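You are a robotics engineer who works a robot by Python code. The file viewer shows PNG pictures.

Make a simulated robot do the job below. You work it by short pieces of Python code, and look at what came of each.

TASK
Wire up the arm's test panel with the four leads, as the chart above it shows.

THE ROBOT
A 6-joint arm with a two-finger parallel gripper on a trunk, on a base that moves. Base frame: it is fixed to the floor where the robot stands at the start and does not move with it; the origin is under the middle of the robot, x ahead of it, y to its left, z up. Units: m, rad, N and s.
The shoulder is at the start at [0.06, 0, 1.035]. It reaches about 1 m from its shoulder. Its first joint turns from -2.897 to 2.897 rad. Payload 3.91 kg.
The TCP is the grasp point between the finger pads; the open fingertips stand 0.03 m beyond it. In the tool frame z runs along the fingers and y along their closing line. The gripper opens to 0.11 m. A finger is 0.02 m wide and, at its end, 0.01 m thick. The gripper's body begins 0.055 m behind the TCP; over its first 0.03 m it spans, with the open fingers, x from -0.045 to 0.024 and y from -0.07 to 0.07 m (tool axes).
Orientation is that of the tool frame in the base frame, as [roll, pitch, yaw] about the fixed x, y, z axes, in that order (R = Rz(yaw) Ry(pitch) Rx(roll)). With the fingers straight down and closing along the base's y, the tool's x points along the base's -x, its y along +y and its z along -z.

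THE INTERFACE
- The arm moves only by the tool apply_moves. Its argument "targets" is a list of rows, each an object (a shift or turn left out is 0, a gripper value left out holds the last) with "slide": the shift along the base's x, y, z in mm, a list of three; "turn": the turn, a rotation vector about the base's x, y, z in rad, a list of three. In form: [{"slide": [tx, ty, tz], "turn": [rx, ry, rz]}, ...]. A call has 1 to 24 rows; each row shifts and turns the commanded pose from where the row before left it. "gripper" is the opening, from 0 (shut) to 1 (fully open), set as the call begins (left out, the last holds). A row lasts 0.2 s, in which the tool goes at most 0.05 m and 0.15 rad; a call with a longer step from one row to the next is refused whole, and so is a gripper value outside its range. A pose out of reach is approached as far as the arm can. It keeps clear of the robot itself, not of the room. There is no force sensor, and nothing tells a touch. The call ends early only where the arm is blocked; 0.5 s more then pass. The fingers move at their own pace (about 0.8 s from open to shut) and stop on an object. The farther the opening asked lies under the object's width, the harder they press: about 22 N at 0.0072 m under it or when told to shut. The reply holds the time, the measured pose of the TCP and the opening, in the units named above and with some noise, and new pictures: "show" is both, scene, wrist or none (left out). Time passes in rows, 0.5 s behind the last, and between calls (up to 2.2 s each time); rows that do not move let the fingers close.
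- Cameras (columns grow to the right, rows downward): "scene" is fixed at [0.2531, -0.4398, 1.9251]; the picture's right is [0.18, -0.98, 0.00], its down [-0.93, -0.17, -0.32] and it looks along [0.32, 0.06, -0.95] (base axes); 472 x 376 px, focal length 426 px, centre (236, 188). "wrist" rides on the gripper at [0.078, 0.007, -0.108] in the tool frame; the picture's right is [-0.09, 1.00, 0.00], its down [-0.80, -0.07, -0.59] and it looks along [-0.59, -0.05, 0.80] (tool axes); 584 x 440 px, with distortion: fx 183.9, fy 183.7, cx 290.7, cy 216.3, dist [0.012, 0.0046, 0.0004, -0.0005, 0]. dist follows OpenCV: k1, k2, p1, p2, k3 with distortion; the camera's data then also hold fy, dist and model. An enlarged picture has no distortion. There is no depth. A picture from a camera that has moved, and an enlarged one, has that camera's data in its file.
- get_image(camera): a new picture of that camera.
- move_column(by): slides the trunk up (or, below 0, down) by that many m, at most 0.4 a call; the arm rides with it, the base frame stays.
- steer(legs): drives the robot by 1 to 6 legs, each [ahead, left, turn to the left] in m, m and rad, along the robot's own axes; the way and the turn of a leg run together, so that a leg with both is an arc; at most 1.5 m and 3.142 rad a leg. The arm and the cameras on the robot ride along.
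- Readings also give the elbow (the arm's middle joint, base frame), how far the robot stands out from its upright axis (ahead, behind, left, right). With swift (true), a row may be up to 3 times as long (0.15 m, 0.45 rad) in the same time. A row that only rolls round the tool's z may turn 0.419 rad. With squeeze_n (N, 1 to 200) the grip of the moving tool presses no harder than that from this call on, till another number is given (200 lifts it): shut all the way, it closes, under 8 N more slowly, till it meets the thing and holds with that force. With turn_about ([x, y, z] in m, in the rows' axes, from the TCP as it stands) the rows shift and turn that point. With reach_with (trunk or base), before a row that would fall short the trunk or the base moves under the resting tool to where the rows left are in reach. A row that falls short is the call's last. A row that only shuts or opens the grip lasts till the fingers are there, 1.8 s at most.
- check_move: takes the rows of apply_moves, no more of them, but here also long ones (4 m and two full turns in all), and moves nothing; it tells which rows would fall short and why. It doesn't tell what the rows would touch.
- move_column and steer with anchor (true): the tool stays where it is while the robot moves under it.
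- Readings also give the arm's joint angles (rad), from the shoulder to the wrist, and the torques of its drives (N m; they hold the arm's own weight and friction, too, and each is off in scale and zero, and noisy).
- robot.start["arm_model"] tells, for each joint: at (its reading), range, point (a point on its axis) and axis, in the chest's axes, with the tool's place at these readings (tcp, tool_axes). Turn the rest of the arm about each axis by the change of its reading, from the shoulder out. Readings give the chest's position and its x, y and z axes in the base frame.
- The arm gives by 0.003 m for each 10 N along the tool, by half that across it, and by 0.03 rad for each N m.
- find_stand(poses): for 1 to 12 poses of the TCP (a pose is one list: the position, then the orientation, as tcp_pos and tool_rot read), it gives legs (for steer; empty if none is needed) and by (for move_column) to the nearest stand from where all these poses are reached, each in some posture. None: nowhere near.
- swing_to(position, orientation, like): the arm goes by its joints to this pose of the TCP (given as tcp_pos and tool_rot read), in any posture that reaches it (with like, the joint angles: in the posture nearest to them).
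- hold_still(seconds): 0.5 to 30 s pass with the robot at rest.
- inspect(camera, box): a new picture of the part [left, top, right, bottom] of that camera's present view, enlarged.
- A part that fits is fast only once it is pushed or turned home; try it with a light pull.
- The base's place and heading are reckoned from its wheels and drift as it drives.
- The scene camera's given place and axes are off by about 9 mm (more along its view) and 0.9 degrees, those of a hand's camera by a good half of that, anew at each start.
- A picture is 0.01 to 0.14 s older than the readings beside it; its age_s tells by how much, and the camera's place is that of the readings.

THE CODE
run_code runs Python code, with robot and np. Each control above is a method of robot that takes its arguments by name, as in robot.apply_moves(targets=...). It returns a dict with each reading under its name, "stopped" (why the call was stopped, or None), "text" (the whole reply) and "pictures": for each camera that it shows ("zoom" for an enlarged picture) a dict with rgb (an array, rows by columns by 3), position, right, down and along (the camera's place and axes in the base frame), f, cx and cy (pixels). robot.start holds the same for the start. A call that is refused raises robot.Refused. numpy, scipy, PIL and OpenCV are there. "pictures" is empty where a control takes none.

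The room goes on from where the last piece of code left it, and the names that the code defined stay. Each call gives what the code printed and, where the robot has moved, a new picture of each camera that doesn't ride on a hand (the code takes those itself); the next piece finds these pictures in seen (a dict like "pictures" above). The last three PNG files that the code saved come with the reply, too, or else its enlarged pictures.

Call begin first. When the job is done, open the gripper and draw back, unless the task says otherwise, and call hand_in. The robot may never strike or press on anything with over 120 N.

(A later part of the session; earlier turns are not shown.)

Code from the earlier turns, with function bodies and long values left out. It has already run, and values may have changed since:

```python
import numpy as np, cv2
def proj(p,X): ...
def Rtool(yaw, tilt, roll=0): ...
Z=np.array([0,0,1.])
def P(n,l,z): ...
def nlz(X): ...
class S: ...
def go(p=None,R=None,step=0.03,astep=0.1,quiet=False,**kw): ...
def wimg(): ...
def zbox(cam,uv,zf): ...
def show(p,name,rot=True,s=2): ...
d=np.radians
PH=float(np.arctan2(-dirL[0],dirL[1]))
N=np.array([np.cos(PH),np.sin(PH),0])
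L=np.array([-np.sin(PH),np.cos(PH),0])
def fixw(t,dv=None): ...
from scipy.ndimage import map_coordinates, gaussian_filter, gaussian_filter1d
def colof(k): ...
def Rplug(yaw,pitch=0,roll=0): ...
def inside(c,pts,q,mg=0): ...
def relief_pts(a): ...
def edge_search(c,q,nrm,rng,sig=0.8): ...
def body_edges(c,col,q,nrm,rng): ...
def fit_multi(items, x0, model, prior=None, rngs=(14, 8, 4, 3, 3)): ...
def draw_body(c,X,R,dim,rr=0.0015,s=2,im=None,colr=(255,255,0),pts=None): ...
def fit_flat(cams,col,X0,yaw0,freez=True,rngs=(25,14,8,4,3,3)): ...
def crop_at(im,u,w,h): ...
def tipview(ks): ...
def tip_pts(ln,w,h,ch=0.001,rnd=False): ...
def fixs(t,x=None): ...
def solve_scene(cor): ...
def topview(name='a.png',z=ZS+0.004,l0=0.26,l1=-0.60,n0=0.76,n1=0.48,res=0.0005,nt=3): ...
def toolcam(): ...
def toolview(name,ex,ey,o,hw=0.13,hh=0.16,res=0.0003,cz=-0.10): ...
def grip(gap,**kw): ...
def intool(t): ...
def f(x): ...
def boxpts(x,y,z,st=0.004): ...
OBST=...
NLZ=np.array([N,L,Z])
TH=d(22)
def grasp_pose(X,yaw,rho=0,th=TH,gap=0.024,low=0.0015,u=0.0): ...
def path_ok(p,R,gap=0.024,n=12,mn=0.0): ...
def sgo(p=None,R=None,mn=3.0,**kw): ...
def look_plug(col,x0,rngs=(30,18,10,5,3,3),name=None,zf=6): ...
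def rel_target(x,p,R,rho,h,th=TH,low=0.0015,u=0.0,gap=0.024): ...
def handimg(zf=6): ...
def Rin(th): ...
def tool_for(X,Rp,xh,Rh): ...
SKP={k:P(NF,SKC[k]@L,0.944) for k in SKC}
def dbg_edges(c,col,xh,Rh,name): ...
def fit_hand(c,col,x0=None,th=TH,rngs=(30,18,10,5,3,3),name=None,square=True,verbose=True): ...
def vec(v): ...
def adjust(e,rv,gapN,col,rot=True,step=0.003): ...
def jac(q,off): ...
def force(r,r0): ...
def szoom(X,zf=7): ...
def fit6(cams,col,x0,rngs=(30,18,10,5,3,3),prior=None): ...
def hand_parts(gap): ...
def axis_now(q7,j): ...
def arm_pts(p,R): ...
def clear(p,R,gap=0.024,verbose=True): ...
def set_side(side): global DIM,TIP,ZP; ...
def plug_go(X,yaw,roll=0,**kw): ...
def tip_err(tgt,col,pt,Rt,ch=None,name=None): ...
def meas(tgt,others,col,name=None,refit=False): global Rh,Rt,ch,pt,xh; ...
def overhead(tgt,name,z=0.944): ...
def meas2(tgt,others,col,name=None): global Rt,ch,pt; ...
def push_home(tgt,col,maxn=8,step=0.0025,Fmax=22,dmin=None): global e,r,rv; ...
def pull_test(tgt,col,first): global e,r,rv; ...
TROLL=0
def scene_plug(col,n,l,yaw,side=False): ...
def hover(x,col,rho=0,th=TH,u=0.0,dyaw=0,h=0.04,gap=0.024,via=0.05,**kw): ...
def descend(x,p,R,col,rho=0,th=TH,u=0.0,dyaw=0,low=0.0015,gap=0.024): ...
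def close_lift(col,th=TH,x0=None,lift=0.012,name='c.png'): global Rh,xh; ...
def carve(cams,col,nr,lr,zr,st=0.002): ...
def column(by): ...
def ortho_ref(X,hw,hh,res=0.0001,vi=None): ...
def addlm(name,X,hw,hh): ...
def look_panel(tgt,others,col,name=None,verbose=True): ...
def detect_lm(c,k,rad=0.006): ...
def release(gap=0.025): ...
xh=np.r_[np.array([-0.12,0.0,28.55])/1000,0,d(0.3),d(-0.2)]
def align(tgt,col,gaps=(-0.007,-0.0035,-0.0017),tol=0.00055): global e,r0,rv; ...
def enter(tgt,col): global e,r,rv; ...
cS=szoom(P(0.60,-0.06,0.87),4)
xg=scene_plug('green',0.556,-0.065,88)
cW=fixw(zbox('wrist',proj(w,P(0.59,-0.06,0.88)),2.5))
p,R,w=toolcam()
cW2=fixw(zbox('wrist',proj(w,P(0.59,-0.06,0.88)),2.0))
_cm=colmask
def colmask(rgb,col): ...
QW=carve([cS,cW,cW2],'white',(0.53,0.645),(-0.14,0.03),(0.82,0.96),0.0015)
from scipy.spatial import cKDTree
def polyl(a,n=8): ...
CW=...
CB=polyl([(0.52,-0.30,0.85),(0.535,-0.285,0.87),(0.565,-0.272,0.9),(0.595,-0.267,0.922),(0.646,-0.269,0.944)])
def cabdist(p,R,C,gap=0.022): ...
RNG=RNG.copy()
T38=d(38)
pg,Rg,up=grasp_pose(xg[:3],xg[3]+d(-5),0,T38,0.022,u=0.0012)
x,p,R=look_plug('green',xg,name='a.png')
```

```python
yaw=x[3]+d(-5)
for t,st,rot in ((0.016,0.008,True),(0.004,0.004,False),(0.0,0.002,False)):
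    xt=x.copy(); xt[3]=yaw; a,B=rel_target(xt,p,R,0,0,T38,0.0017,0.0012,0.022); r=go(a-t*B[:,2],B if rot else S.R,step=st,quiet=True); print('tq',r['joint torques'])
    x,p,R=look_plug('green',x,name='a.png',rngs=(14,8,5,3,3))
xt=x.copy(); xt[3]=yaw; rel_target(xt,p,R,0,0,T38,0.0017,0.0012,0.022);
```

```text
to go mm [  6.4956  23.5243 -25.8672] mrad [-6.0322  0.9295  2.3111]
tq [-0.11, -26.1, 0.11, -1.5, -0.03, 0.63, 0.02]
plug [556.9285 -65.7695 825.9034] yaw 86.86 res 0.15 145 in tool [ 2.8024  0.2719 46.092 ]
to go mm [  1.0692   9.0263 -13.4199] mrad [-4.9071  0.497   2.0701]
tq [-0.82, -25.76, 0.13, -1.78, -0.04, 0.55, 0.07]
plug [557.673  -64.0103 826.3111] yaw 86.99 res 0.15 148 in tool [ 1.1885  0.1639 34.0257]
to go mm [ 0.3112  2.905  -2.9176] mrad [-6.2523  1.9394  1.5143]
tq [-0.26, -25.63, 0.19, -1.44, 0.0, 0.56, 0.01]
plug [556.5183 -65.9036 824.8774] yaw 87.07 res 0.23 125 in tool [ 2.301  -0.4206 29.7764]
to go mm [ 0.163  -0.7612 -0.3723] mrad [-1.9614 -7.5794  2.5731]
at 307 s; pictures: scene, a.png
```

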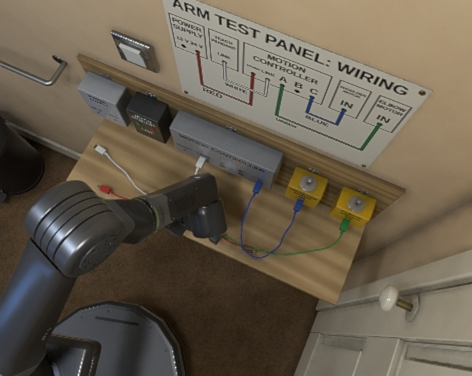

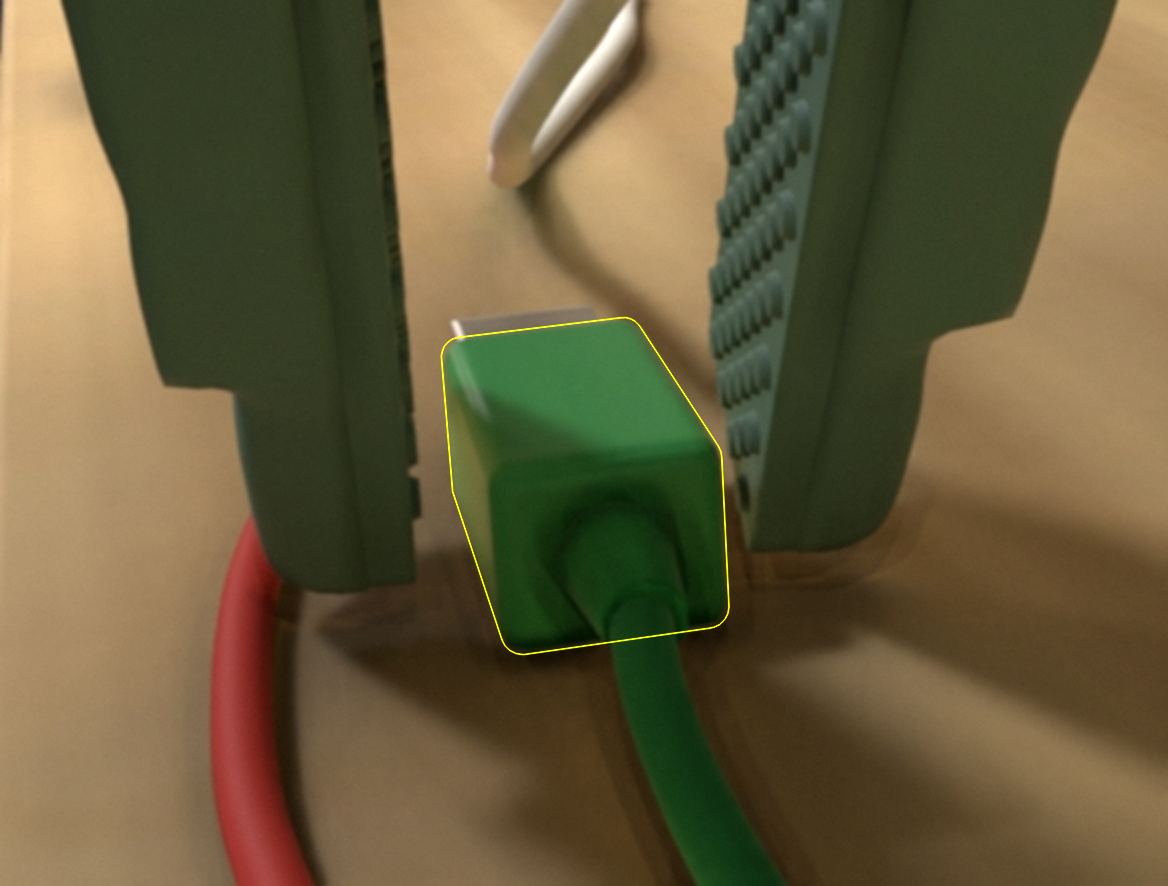

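```python
THG=T38
close_lift('green',th=T38,x0=np.array([0.002,0,0.0298,0,0,0]),lift=0.008,name='c.png')
sgo(S.p-0.04*L+0.025*Z-0.004*N,step=0.008)
plug_go(P(0.555,-0.135,0.91),PH+d(70),step=0.008,astep=0.08)
plug_go(P(0.585,-0.16,0.944),PH+d(30),step=0.008,astep=0.08)
plug_go(SKP['A']-(0.027+0.02)*N,PH,step=0.008,astep=0.08)
OT=['POWER','B','tB','tC','tPOWER','TP']
pt,Rt,ch=look_panel('A',OT,'green'); fit_hand(ch,'green',xh,th=T38,rngs=(10,5,3,3))
e,rv=tip_err('A','green',pt,Rt,ch,'a.png'); show(wimg(),'b.png')
```

```text
gap 0.0152 None
in hand mm [ 0.94 -0.16 30.95] roll,pitch,yaw deg [-0.5  -1.52  0.13] res 0.15 113 tip [-20.77  -0.1   47.  ]
gap 0.0152
at [ 0.5516 -0.1207  0.8838] err mm [-0.4935 -0.001  -0.7197] rot mrad [ 0.6334  5.1304 -2.3841] gap 0.0151 q [0.686, 0.998, 0.0, 1.311, 0.703, 1.145, -2.238]
at [ 0.5481 -0.1496  0.9368] err mm [-0.8973  1.9548  1.3535] rot mrad [ 7.7193 -0.553  -1.1485] gap 0.0151 q [0.747, 0.881, 0.0, 1.351, 0.719, 1.127, -2.079]
at [ 0.5688 -0.168   0.9711] err mm [-0.9029  0.7872  1.6535] rot mrad [ 6.6069  0.9288 -3.0452] gap 0.0151 q [0.735, 0.735, 0.0, 1.504, 0.86, 0.719, -1.585]
at [ 0.6179 -0.1689  0.9697] err mm [-1.454  -0.0641  0.2535] rot mrad [ 1.3388 -5.4352 -2.2022] gap 0.0151 q [0.567, 0.738, 0.0, 1.534, 0.625, 0.304, -0.827]
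seen [('POWER', 6.3), ('tC', 0.97), ('tPOWER', 0.98), ('TP', 13.0)] res [-0.1 -0.5 -0.1 -0.   0.4  0.7 -0.2 -0.2] corr [-0.9  0.1 -0.6] [-1.1  0.3 -0.8]
in hand mm [ 1.5  -0.13 30.02] roll,pitch,yaw deg [-0.81 -0.73  0.22] res 0.18 104 tip [-19.98  -0.02  46.37]
tip-socket (N,L,z) mm [-23.41  -1.14   0.9 ] roll,pitch,yaw mrad [-0.4 -5.3 -5.2]
at 317 s; pictures: scene, c.png, a.png, b.png
```

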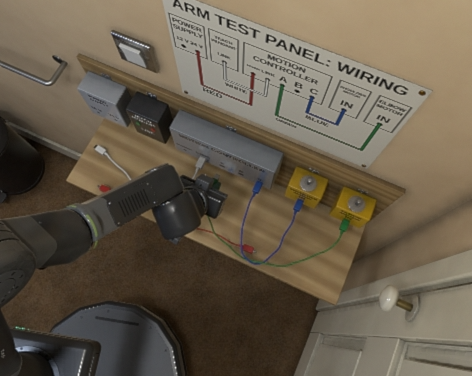

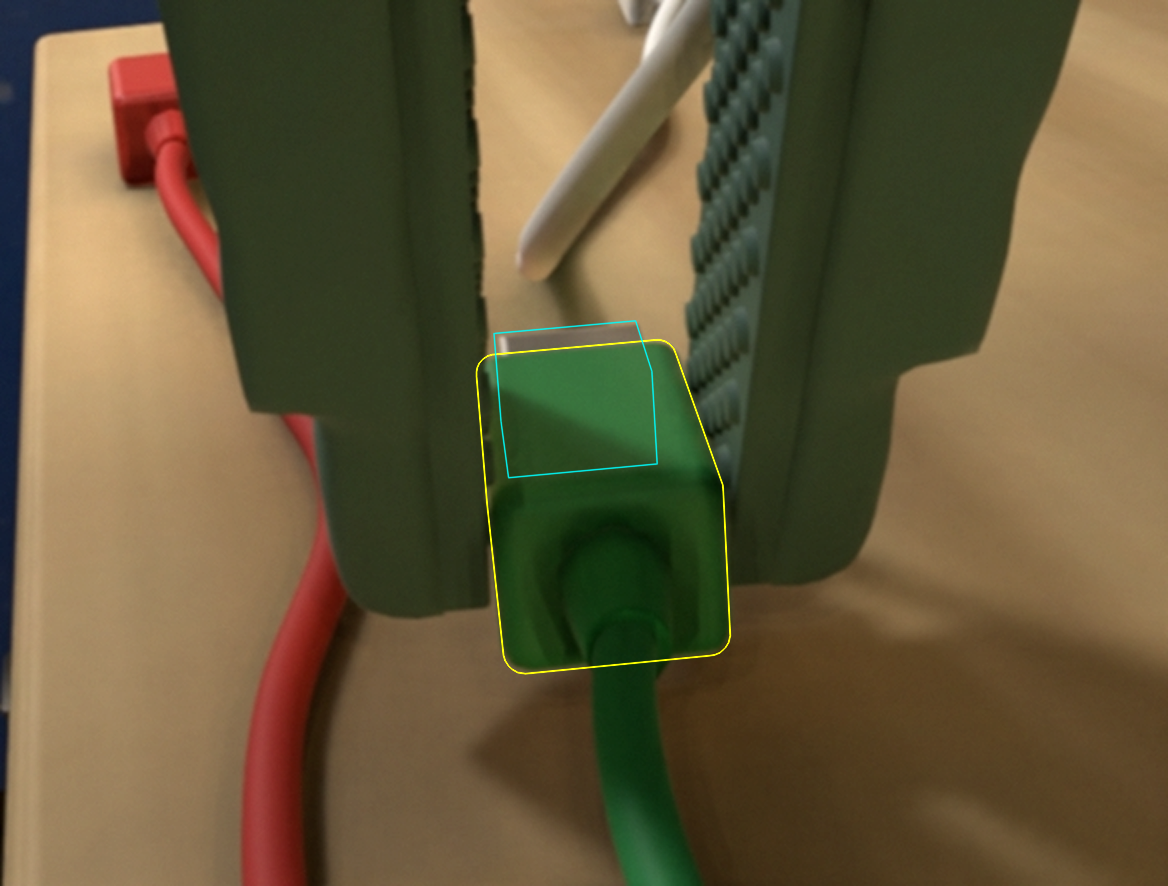

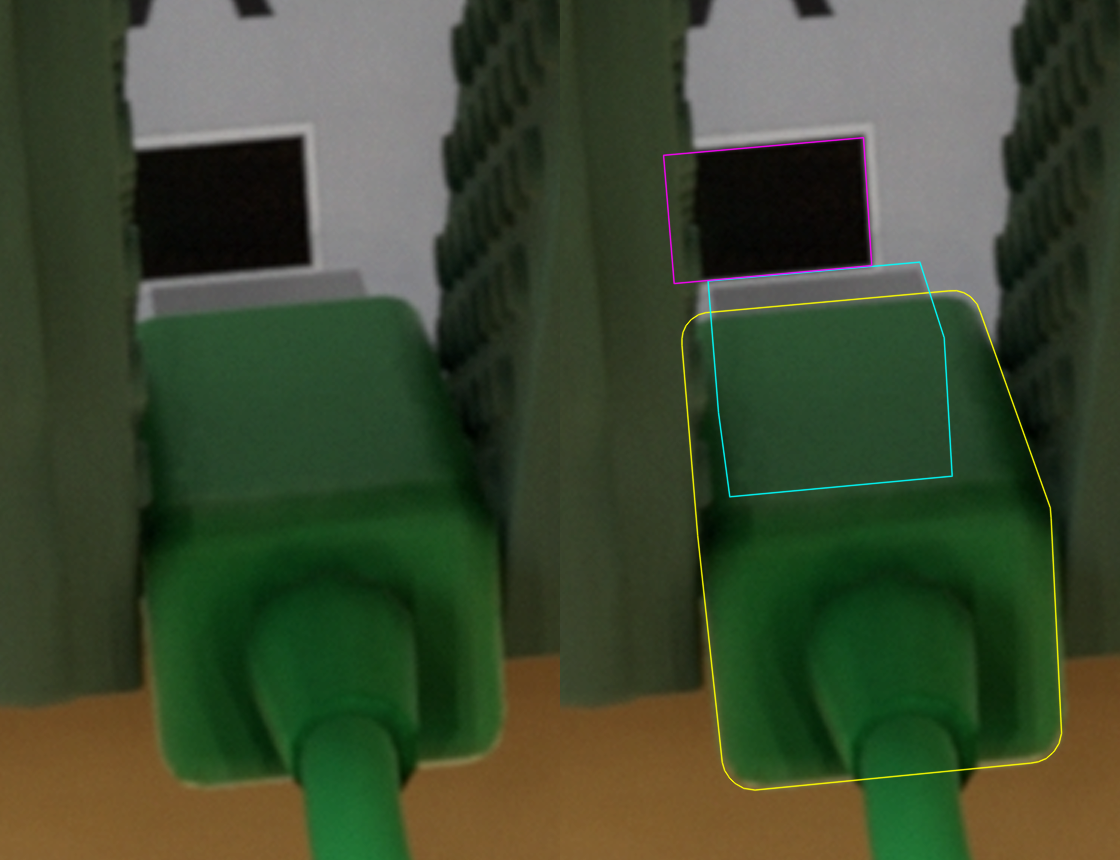

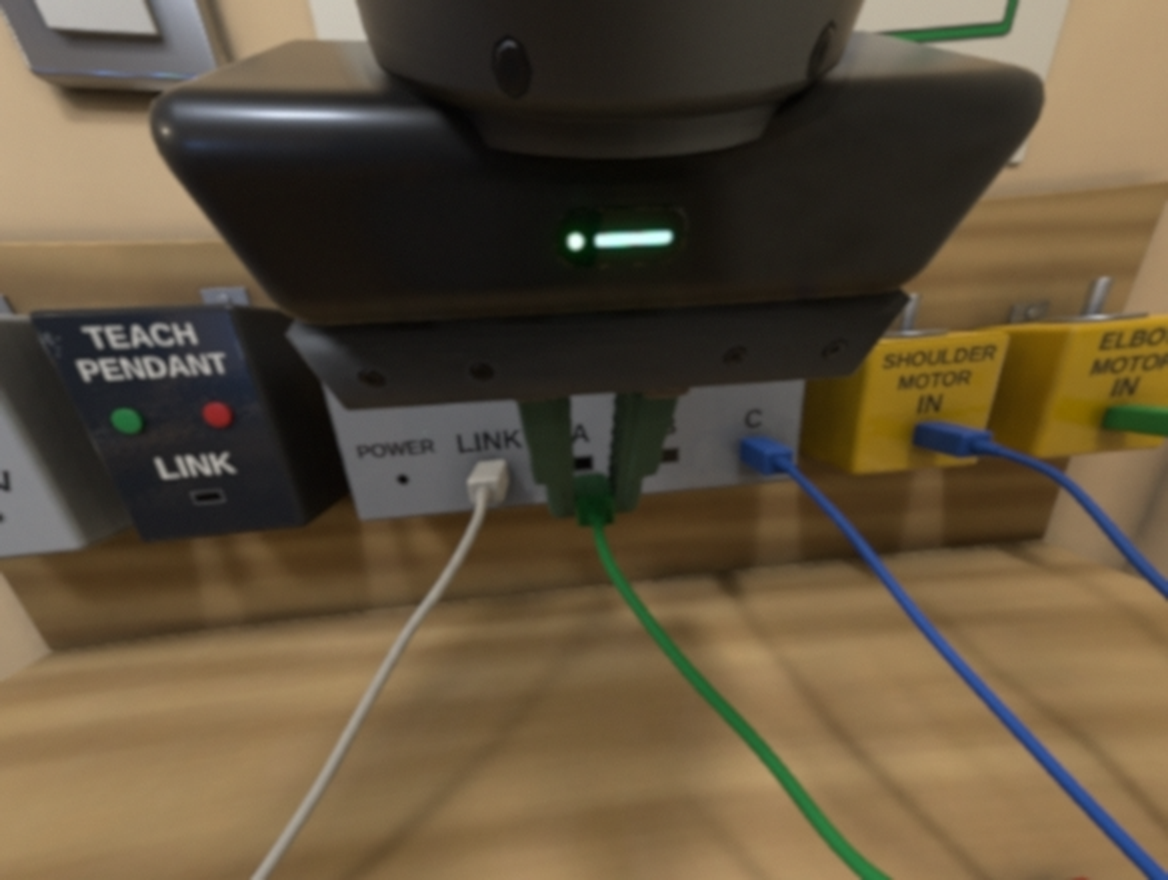

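```python
xh=np.r_[np.array([1.6,-0.13,29.9])/1000,d(-0.6),d(-0.6),d(0.15)]; Rh=Rin(T38)@Rplug(xh[5],xh[4],xh[3]); e,rv=tip_err('A','green',pt,Rt)
OT=['POWER','B','tC','tPOWER']
if align('A','green',gaps=(-0.009,-0.005,-0.003)): enter('A','green')
```

```text
tip-socket (N,L,z) mm [-24.57  -1.09   0.91] roll,pitch,yaw mrad [-2.1 10.9 -4.7]
moved [15.29  0.83 -1.38] tq [-0.69, -22.44, 0.19, -3.1, -0.36, -0.46, 0.02] gap 0.0151
tip-socket (N,L,z) mm [-8.77 -0.53 -1.01] roll,pitch,yaw mrad [4.2 5.5 4.5]
moved [3.77 0.53 1.01] tq [-0.94, -22.21, 0.14, -3.26, -0.46, -0.55, 0.08] gap 0.0151
tip-socket (N,L,z) mm [-5.1  -0.25 -0.28] roll,pitch,yaw mrad [4.1 5.3 4.7]
moved [2.1  0.25 0.28] tq [-1.06, -22.3, 0.11, -3.27, -0.49, -0.46, 0.1] gap 0.0151
tip-socket (N,L,z) mm [-3.27  0.28  0.51] roll,pitch,yaw mrad [4.1 6.1 5.5]
moved [ 4.77 -0.17 -0.31] tq [-0.79, -22.79, 0.18, -3.23, -0.44, -0.56, 0.04] gap 0.0151
push force est (N,L,z) [-0.6 -0.2  0.8]
tip-socket (N,L,z) mm [ 0.83  0.72 -0.58] roll,pitch,yaw mrad [4.5 7.4 3.5]
push force est (N,L,z) [2.8 0.5 0.2]
seen [('POWER', 6.2), ('B', 12.6), ('tC', 0.96), ('tPOWER', 0.98)] res [-0.7 -0.5  0.7 -0.5 -0.4  0.4  0.5  0.6] corr [-1.9  0.3 -0.3] [-0.7  0.1 -1. ]
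in hand mm [ 1.52 -0.16 29.96] roll,pitch,yaw deg [-0.69 -0.74  0.17] res 0.17 92 tip [-19.96  -0.08  46.31]
tip-socket (N,L,z) mm [ 3.65 -0.03 -0.03] roll,pitch,yaw mrad [3.6 7.5 2.9]
at 322 s; pictures: scene, a.png, b.png
```

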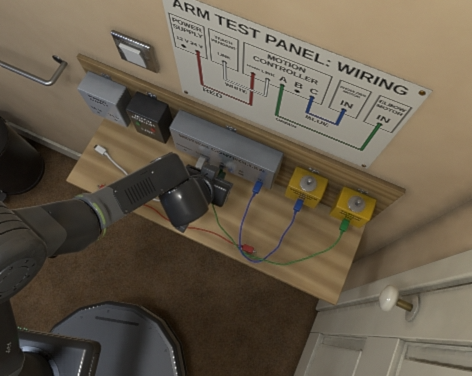

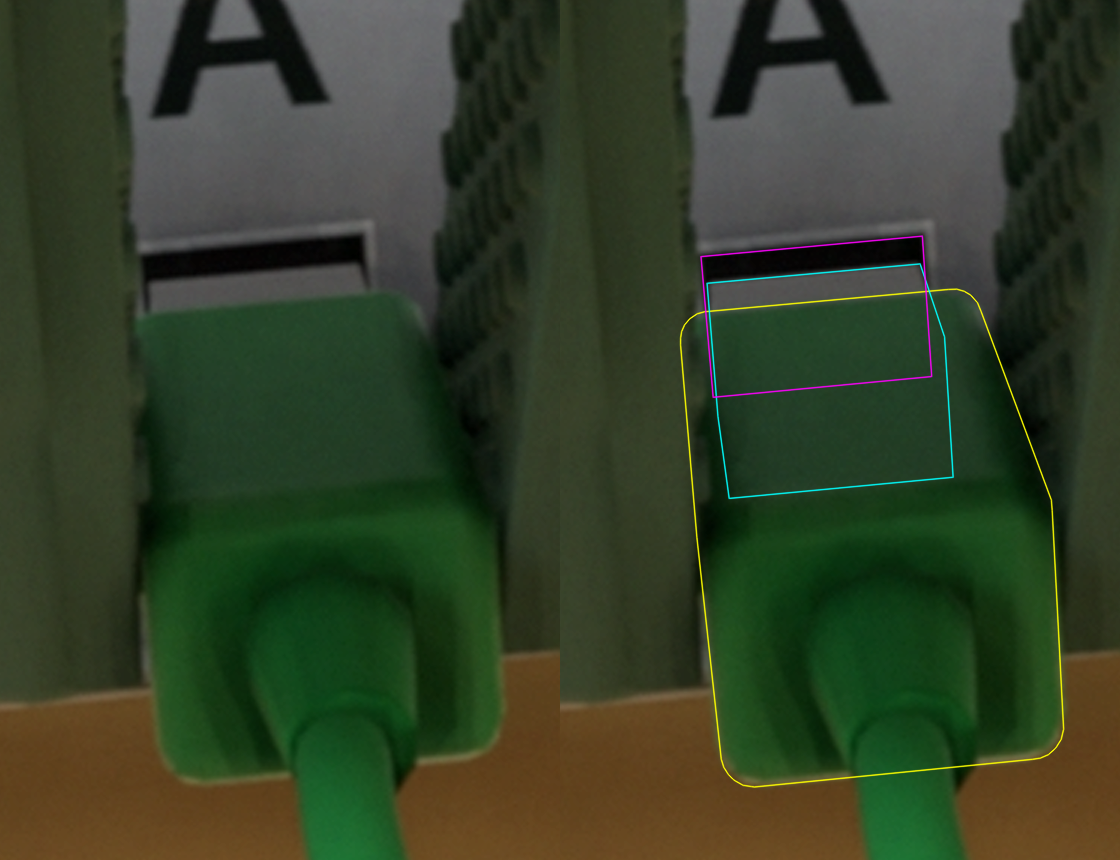

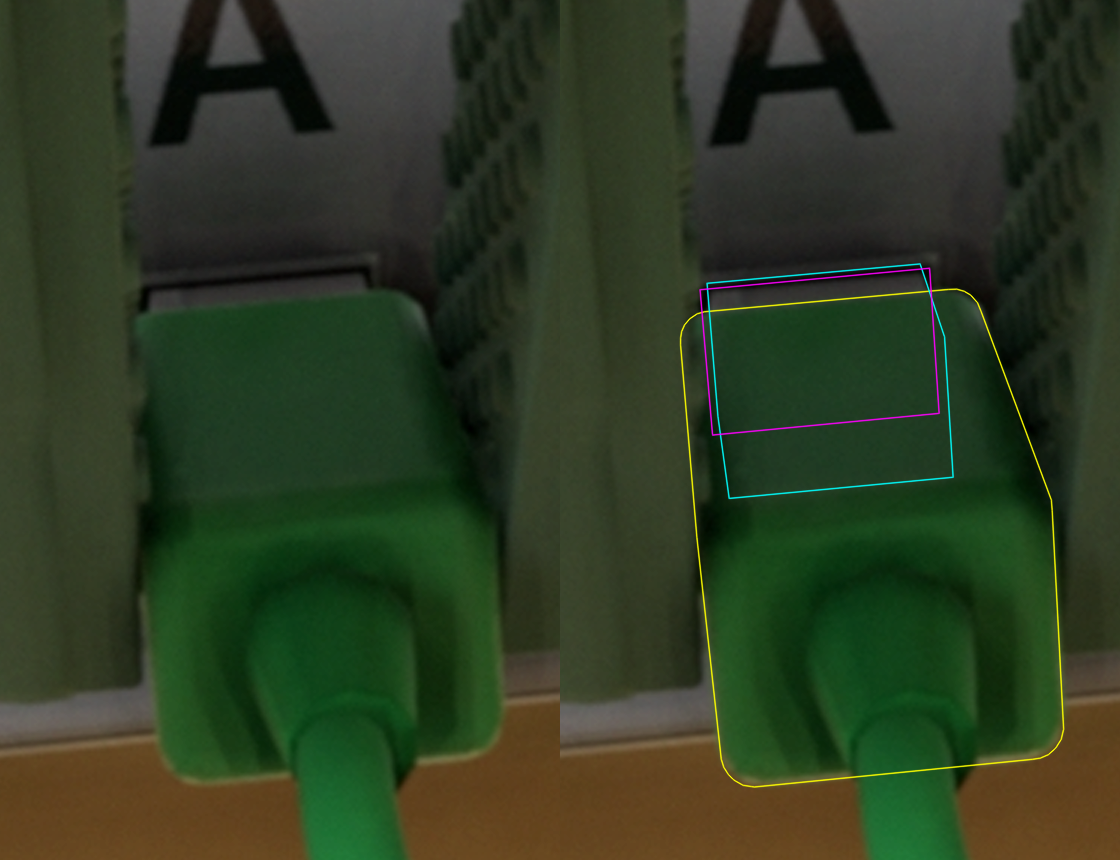

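```python
go(S.p+0.002*N+0.0004*Z,step=0.001,quiet=True)
push_home('A','green',Fmax=20)
pull_test('A','green',0.007)
```

```text
push force est (N,L,z) [ 4.  -0.9  0.5]
tip-socket (N,L,z) mm [ 7.   -0.13 -0.04] roll,pitch,yaw mrad [4.8 9.2 4.9]
push force est (N,L,z) [ 7.9  0.5 -0.1]
tip-socket (N,L,z) mm [ 8.03 -0.09 -0.02] roll,pitch,yaw mrad [1.7 6.3 2.6]
push force est (N,L,z) [9.9 0.1 0.2]
tip-socket (N,L,z) mm [ 8.87 -0.08 -0.04] roll,pitch,yaw mrad [2.5 8.5 3.2]
push force est (N,L,z) [8.4 0.4 0.4]
tip-socket (N,L,z) mm [12.6   0.   -0.04] roll,pitch,yaw mrad [1.6 7.6 2. ]
push force est (N,L,z) [10.8 -0.3  0.3]
tip-socket (N,L,z) mm [13.4  -0.03 -0.08] roll,pitch,yaw mrad [2.1 9.9 2.9]
push force est (N,L,z) [18.2  0.7 -0.2]
tip-socket (N,L,z) mm [13.45 -0.04 -0.1 ] roll,pitch,yaw mrad [ 2.7 14.4  3.3]
home
push force est (N,L,z) [1.1 1.  3. ]
tip-socket (N,L,z) mm [13.5  -0.03 -0.01] roll,pitch,yaw mrad [1.5 4.2 2.8]
push force est (N,L,z) [-0.6  2.6  2.8]
tip-socket (N,L,z) mm [13.46 -0.08  0.01] roll,pitch,yaw mrad [1.3 0.8 3.3]
push force est (N,L,z) [-7.7  1.2  6. ]
tip-socket (N,L,z) mm [13.45 -0.01  0.02] roll,pitch,yaw mrad [-0.7 -2.8  0.2]
push force est (N,L,z) [-0.2  1.1  3. ]
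tip-socket (N,L,z) mm [13.41  0.   -0.02] roll,pitch,yaw mrad [-0.4  1.4 -0.3]
at 330 s; pictures: scene, a.png
```

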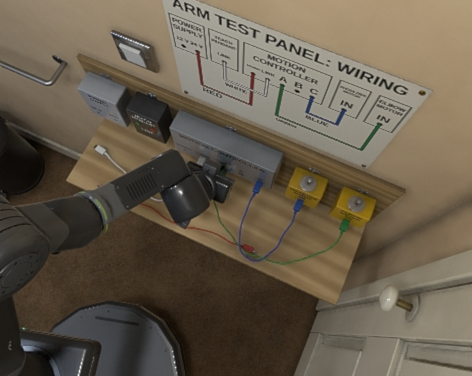

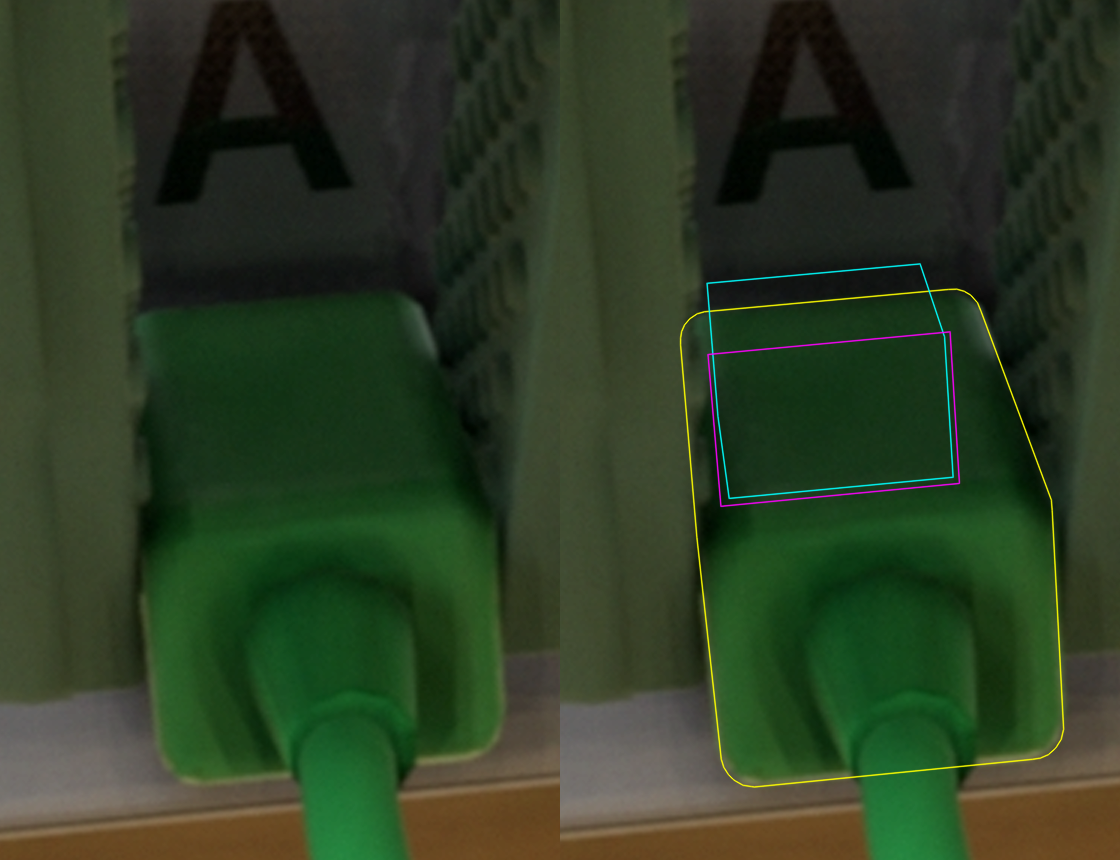

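```python
release(); THG=TH
OBST['plug_A']=([0.64,-0.178,0.936],[0.69,-0.16,0.952])
sgo(P(0.52,-0.12,1.06),Rtool(PH,TH)); show(wimg(),'b.png')
sgo(P(0.42,0.2,1.08),Rtool(PH,TH)); T=topview()
xw=scene_plug('white',0.626,0.175,82)
for dy in (0,-8,-14):
    pg,Rg,up=grasp_pose(xw[:3],xw[3]+d(dy),0,d(30),u=0.0005); print(dy,end=' '); clear(pg,Rg); clear(pg+0.04*Z,Rg)
```

```text
gap 0.0248 None
at [ 0.6016 -0.166   1.0401] err mm [-1.4388  1.6825  0.7077] rot mrad [ 1.6388  0.415  -1.1367] gap 0.0248 q [0.567, 0.59, 0.0, 1.562, 0.482, 0.405, -0.675]
at [ 0.5173 -0.12    1.0608] err mm [-2.7022 -0.0332  0.8   ] rot mrad [-0.5531 -4.027  -2.221 ] gap 0.0248 q [0.456, 0.422, 0.0, 1.731, 0.113, 0.609, -0.257]
at [0.4184 0.1998 1.0816] err mm [-1.6373 -0.2017  1.6   ] rot mrad [ 0.5414 -5.0284 -2.7745] gap 0.0248 q [-0.471, 0.264, 0.0, 1.976, -0.431, 0.658, 1.061]
white [625.264  175.1085 826.    ] yaw 80.9 res 0.05 70
0 [(1.5, 'fing', 'shelf'), (6.1, 'hous', 'boxes'), (10.0, 'rail', 'boxes'), (15.7, 'arm', 'boxes')] [ 0.11  1.05  1.27  0.73  0.79 -1.76]
[(6.1, 'hous', 'boxes'), (9.3, 'rail', 'boxes'), (32.6, 'fing', 'boxes'), (33.1, 'neck', 'boxes')] [ 0.11  0.97  1.28  0.69  0.83 -1.7 ]
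-8 [(1.5, 'fing', 'shelf'), (11.9, 'hous', 'boxes'), (15.6, 'rail', 'boxes'), (26.9, 'arm', 'boxes')] [ 0.1   1.03  1.32  0.77  0.69 -1.67]
[(11.9, 'hous', 'boxes'), (14.4, 'rail', 'boxes'), (35.4, 'fing', 'boxes'), (40.5, 'bump', 'boxes')] [ 0.1   0.95  1.33  0.72  0.74 -1.61]
-14 [(1.5, 'fing', 'shelf'), (16.9, 'hous', 'boxes'), (20.0, 'rail', 'boxes'), (35.0, 'arm', 'boxes')] [ 0.09  1.01  1.35  0.79  0.62 -1.6 ]
[(16.9, 'hous', 'boxes'), (18.7, 'rail', 'boxes'), (37.6, 'fing', 'boxes'), (41.5, 'bump', 'boxes')] [ 0.09  0.94  1.37  0.74  0.67 -1.53]
at 339 s; pictures: scene, b.png, a.png
```

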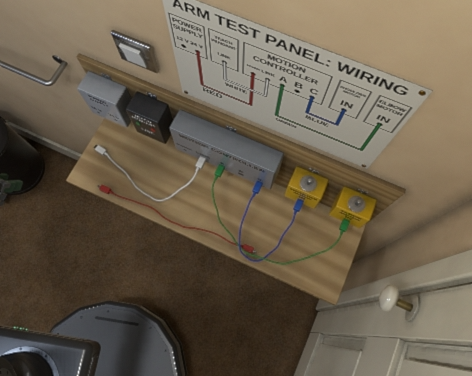

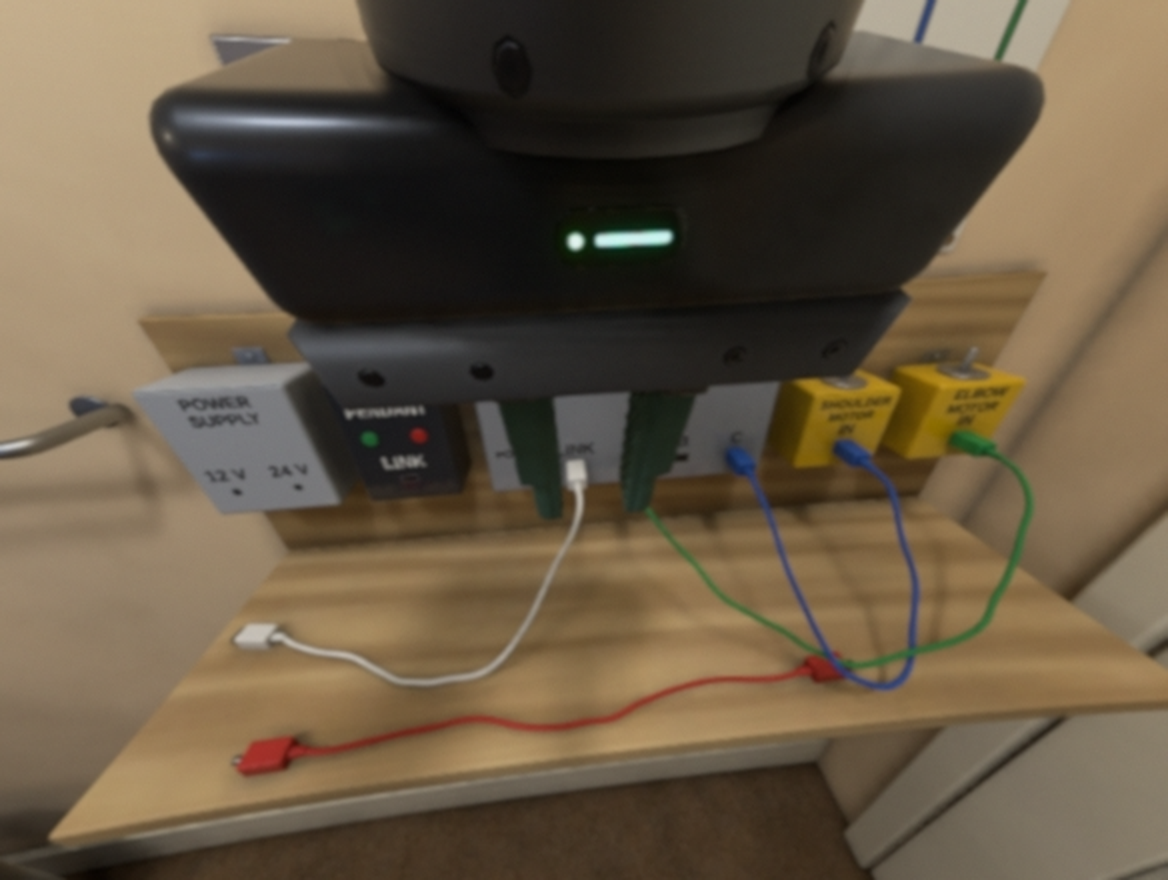

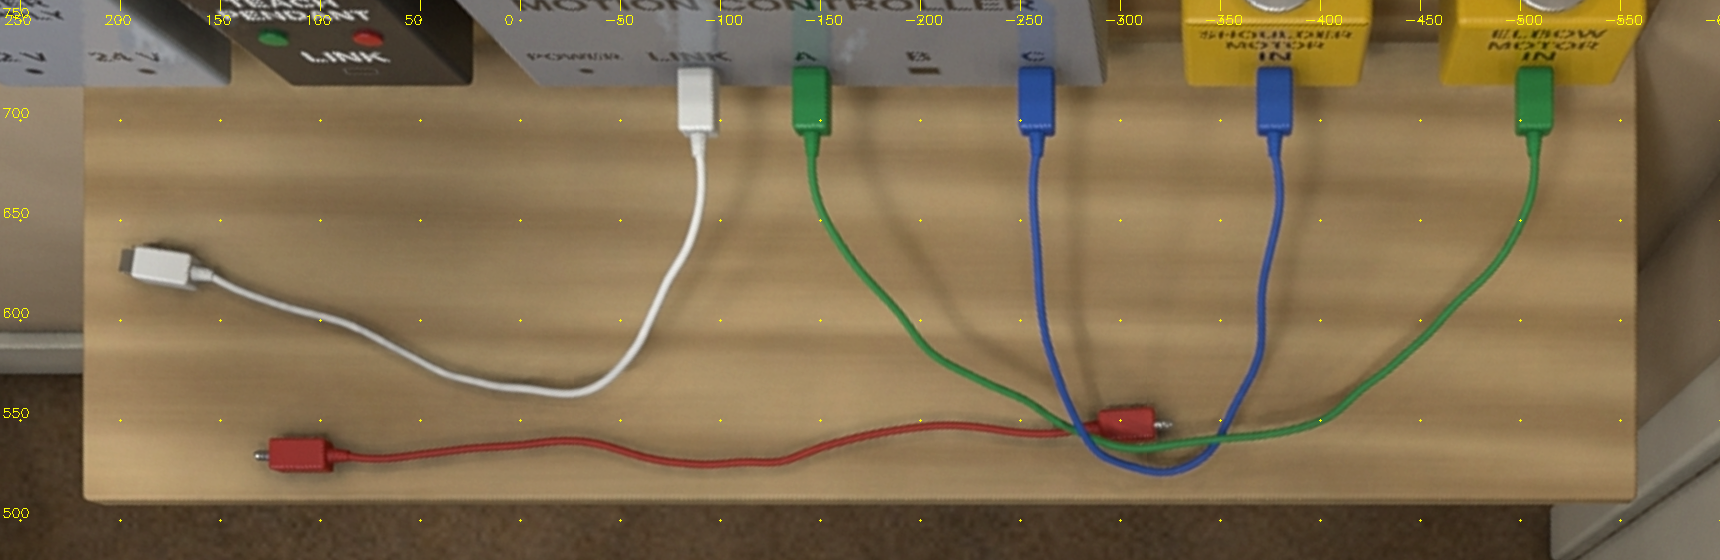

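```python
print(OBST)
print(SKP)
print(xw, TH, THG, TROLL)
topview()
```

```text
{'shelf': ([0.511, -0.557, 0.8], [0.74, 0.218, 0.819]), 'boxes': ([0.684, -0.295, 0.917], [0.74, 0.21, 1.036]), 'wall': ([0.739, -1, 0], [1, 1, 2]), 'door': ([0, -1, 0], [1, -0.615, 2]), 'motors': ([0.684, -0.532, 0.917], [0.74, -0.332, 1.0]), 'shafts': ([0.7, -0.5, 0.95], [0.74, -0.36, 1.03]), 'plug_sh': ([0.64, -0.383, 0.936], [0.69, -0.365, 0.952]), 'plug_C': ([0.64, -0.278, 0.936], [0.69, -0.26, 0.952]), 'plug_el': ([0.64, -0.498, 0.936], [0.69, -0.48, 0.952]), 'plug_LINK': ([0.64, -0.128, 0.936], [0.69, -0.11, 0.952]), 'plug_A': ([0.64, -0.178, 0.936], [0.69, -0.16, 0.952])}
{'12': array([ 0.7063, -0.0174,  0.944 ]), '24': array([ 0.6926, -0.0656,  0.944 ]), 'A': array([ 0.6116, -0.3498,  0.944 ]), 'B': array([ 0.5979, -0.3979,  0.944 ]), 'C': array([ 0.5842, -0.4461,  0.944 ]), 'shoulder': array([ 0.5554, -0.5471,  0.944 ]), 'elbow': array([ 0.5239, -0.6576,  0.944 ]), 'LINK': array([ 0.6253, -0.3017,  0.944 ]), 'POWER': array([ 0.639 , -0.2535,  0.944 ]), 'TP': array([ 0.6665, -0.1572,  0.944 ])}
[ 0.6493 -0.0029  0.826   1.1346] 0.3839724354387525 0.3839724354387525 0
at 339 s; pictures: a.png
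```

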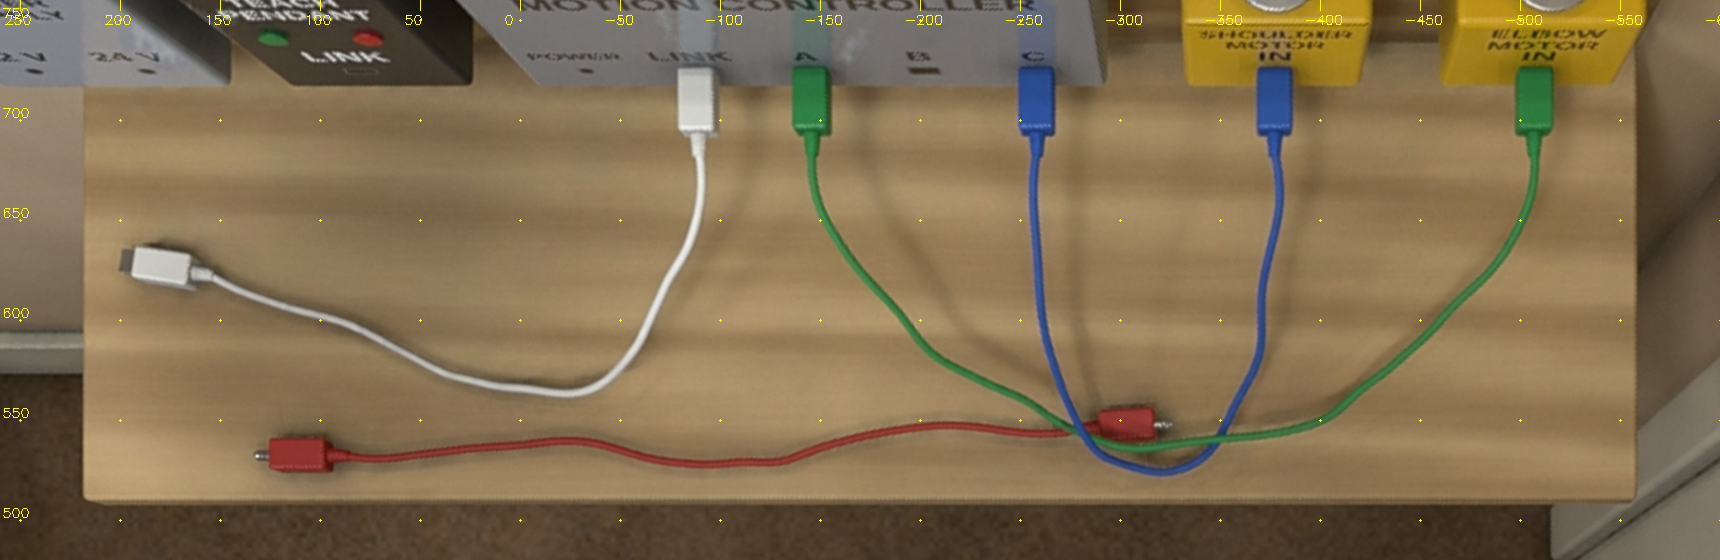

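```python
set_side(False); THG=d(30); DY=d(-8); U=0.0005
x,p,R=hover(xw,'white',0,THG,U,DY)
print(S.last['joint angles'])
```

```text
[(1.5, 'fing', 'shelf'), (11.9, 'hous', 'boxes'), (15.6, 'rail', 'boxes'), (26.9, 'arm', 'boxes')] [ 0.1   1.03  1.32  0.77  0.69 -1.67]
at [0.5707 0.1625 1.0029] err mm [-0.2935  1.2727  1.4192] rot mrad [ 3.0994 -1.4916 -1.7127] gap 0.0248 q [0.072, 0.668, 0.0, 1.478, 0.641, 0.827, -1.466]
at [0.6225 0.1622 0.8934] err mm [1.4775 0.9477 1.9192] rot mrad [ 3.0994 -1.4916 -1.7127] gap 0.0248 q [0.098, 0.944, 0.0, 1.335, 0.724, 0.738, -1.609]
plug [625.9261 174.3916 828.3748] yaw 80.82 res 0.23 161 in tool [20.5731 -1.132  62.9908]
[0.098, 0.944, 0.0, 1.335, 0.724, 0.738, -1.609]
at 344 s; pictures: scene, a.png
```

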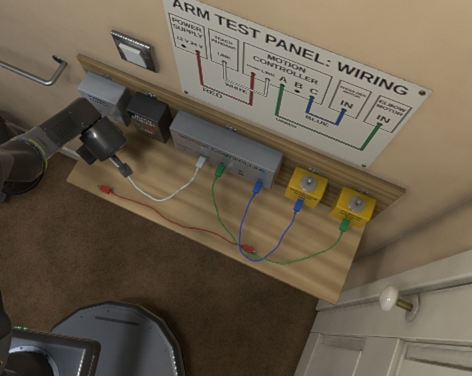

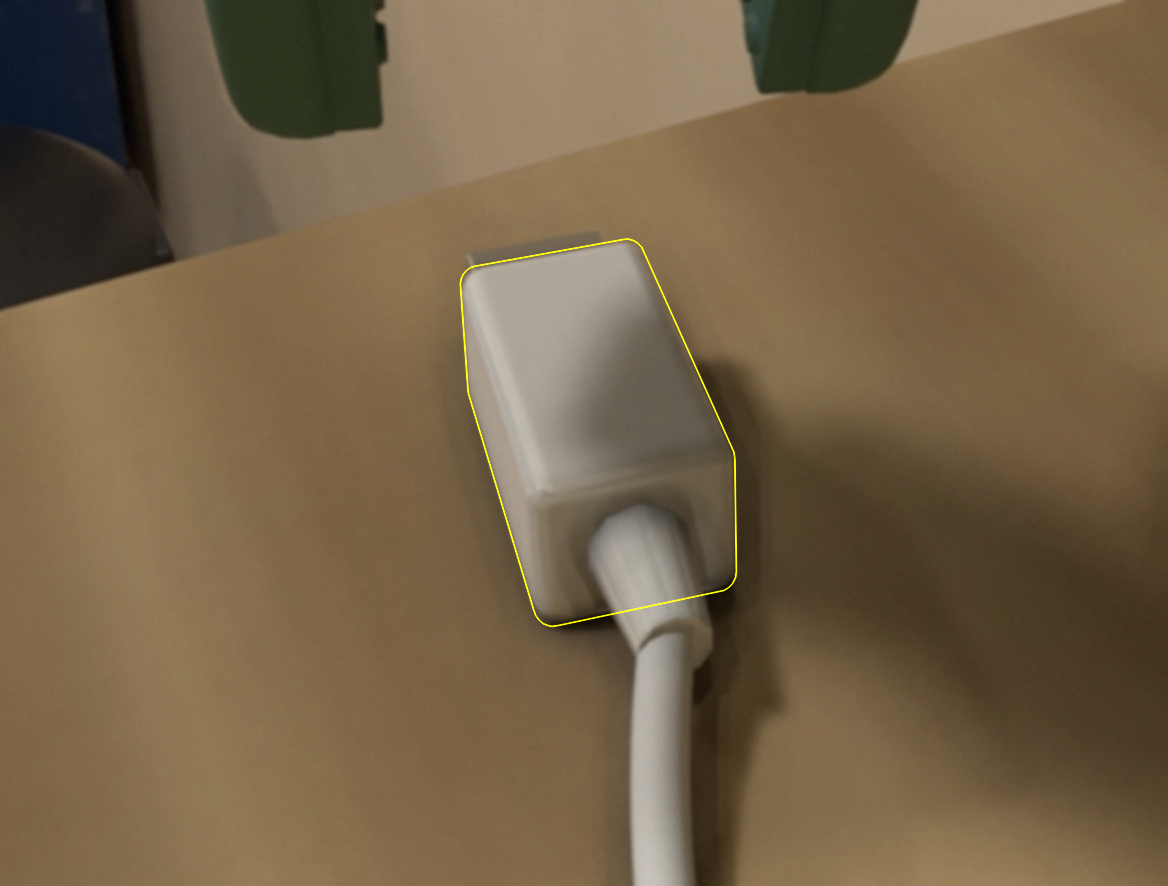

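```python
x,p,R=descend(x,p,R,'white',0,THG,U,DY)
print(nlz(p), S.last['joint angles'])
```

```text
to go mm [  0.9917  -0.8669 -25.2951] mrad [-3.9802  2.1386  1.1091]
tq [-0.27, -26.1, 0.16, -2.46, -0.13, 0.16, 0.02]
plug [627.2119 173.3122 825.5432] yaw 80.85 res 0.2 159 in tool [ 7.4022 -0.2193 42.1089]
to go mm [  0.3858   0.2146 -11.6229] mrad [-3.7873  2.5595  2.2112]
tq [-0.14, -26.43, 0.14, -2.06, -0.08, 0.1, 0.01]
plug [626.8555 172.7099 826.2993] yaw 80.98 res 0.14 161 in tool [ 1.9804 -0.114  31.6602]
to go mm [ 0.066  -0.293  -2.8656] mrad [-3.9402  2.1279  0.7723]
tq [-0.25, -26.07, 0.2, -2.39, -0.08, 0.11, 0.02]
plug [625.8202 174.1903 827.5906] yaw 80.89 res 0.12 143 in tool [ 0.0332 -0.9097 29.7355]
to go mm [ 1.0681  0.1292 -0.2271] mrad [-3.2506  2.8559  1.8169]
[0.6205 0.1602 0.8533] [0.103, 1.021, 0.0, 1.321, 0.775, 0.695, -1.681]
at 347 s; pictures: scene, b.png
```

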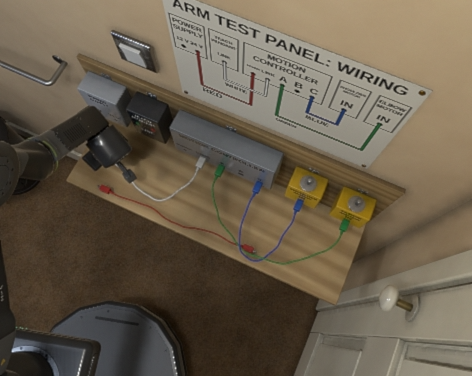

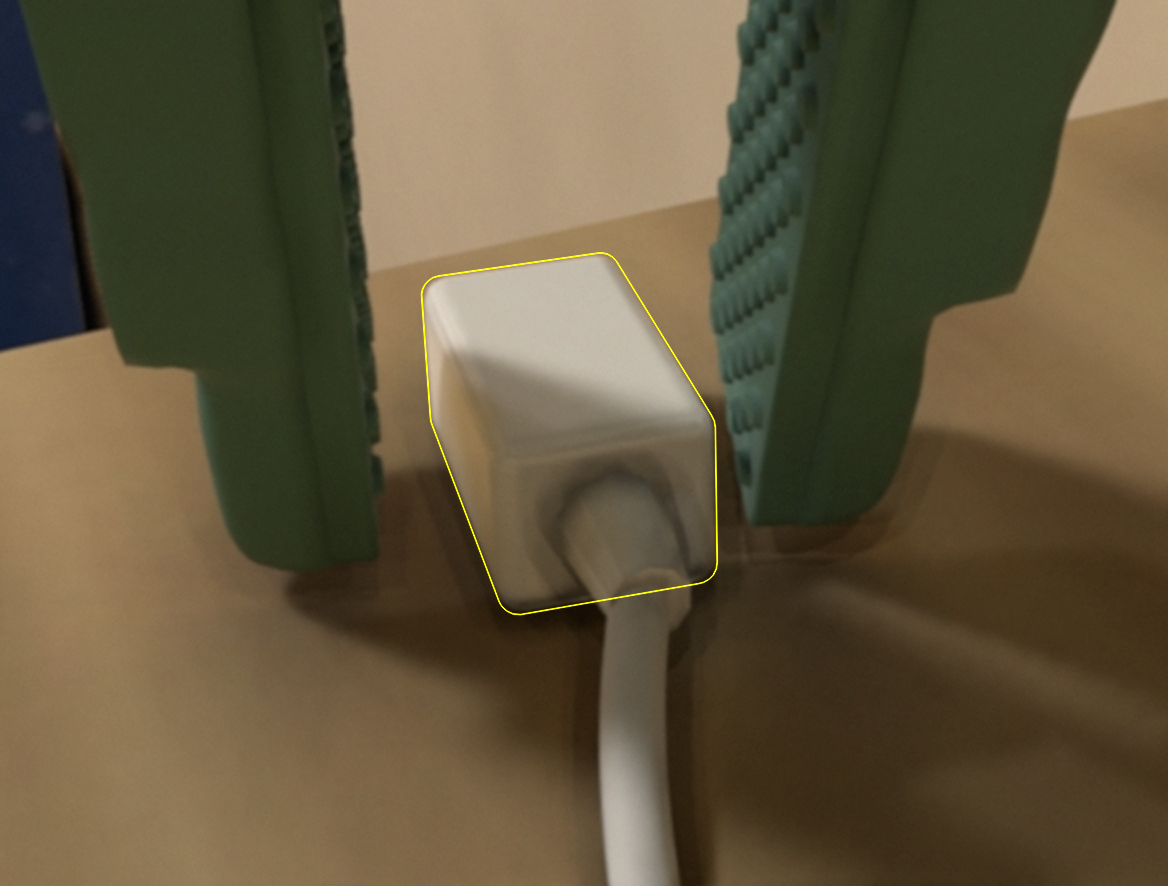

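```python
close_lift('white',THG,np.array([0.0,0,0.0297,0,0,0]))
```

```text
gap 0.015 None
in hand mm [-0.54  0.12 30.06] roll,pitch,yaw deg [-0.08 -1.35  1.05] res 0.24 93 tip [-20.73   0.54  41.08]
gap 0.015
at 349 s; pictures: scene, c.png
```

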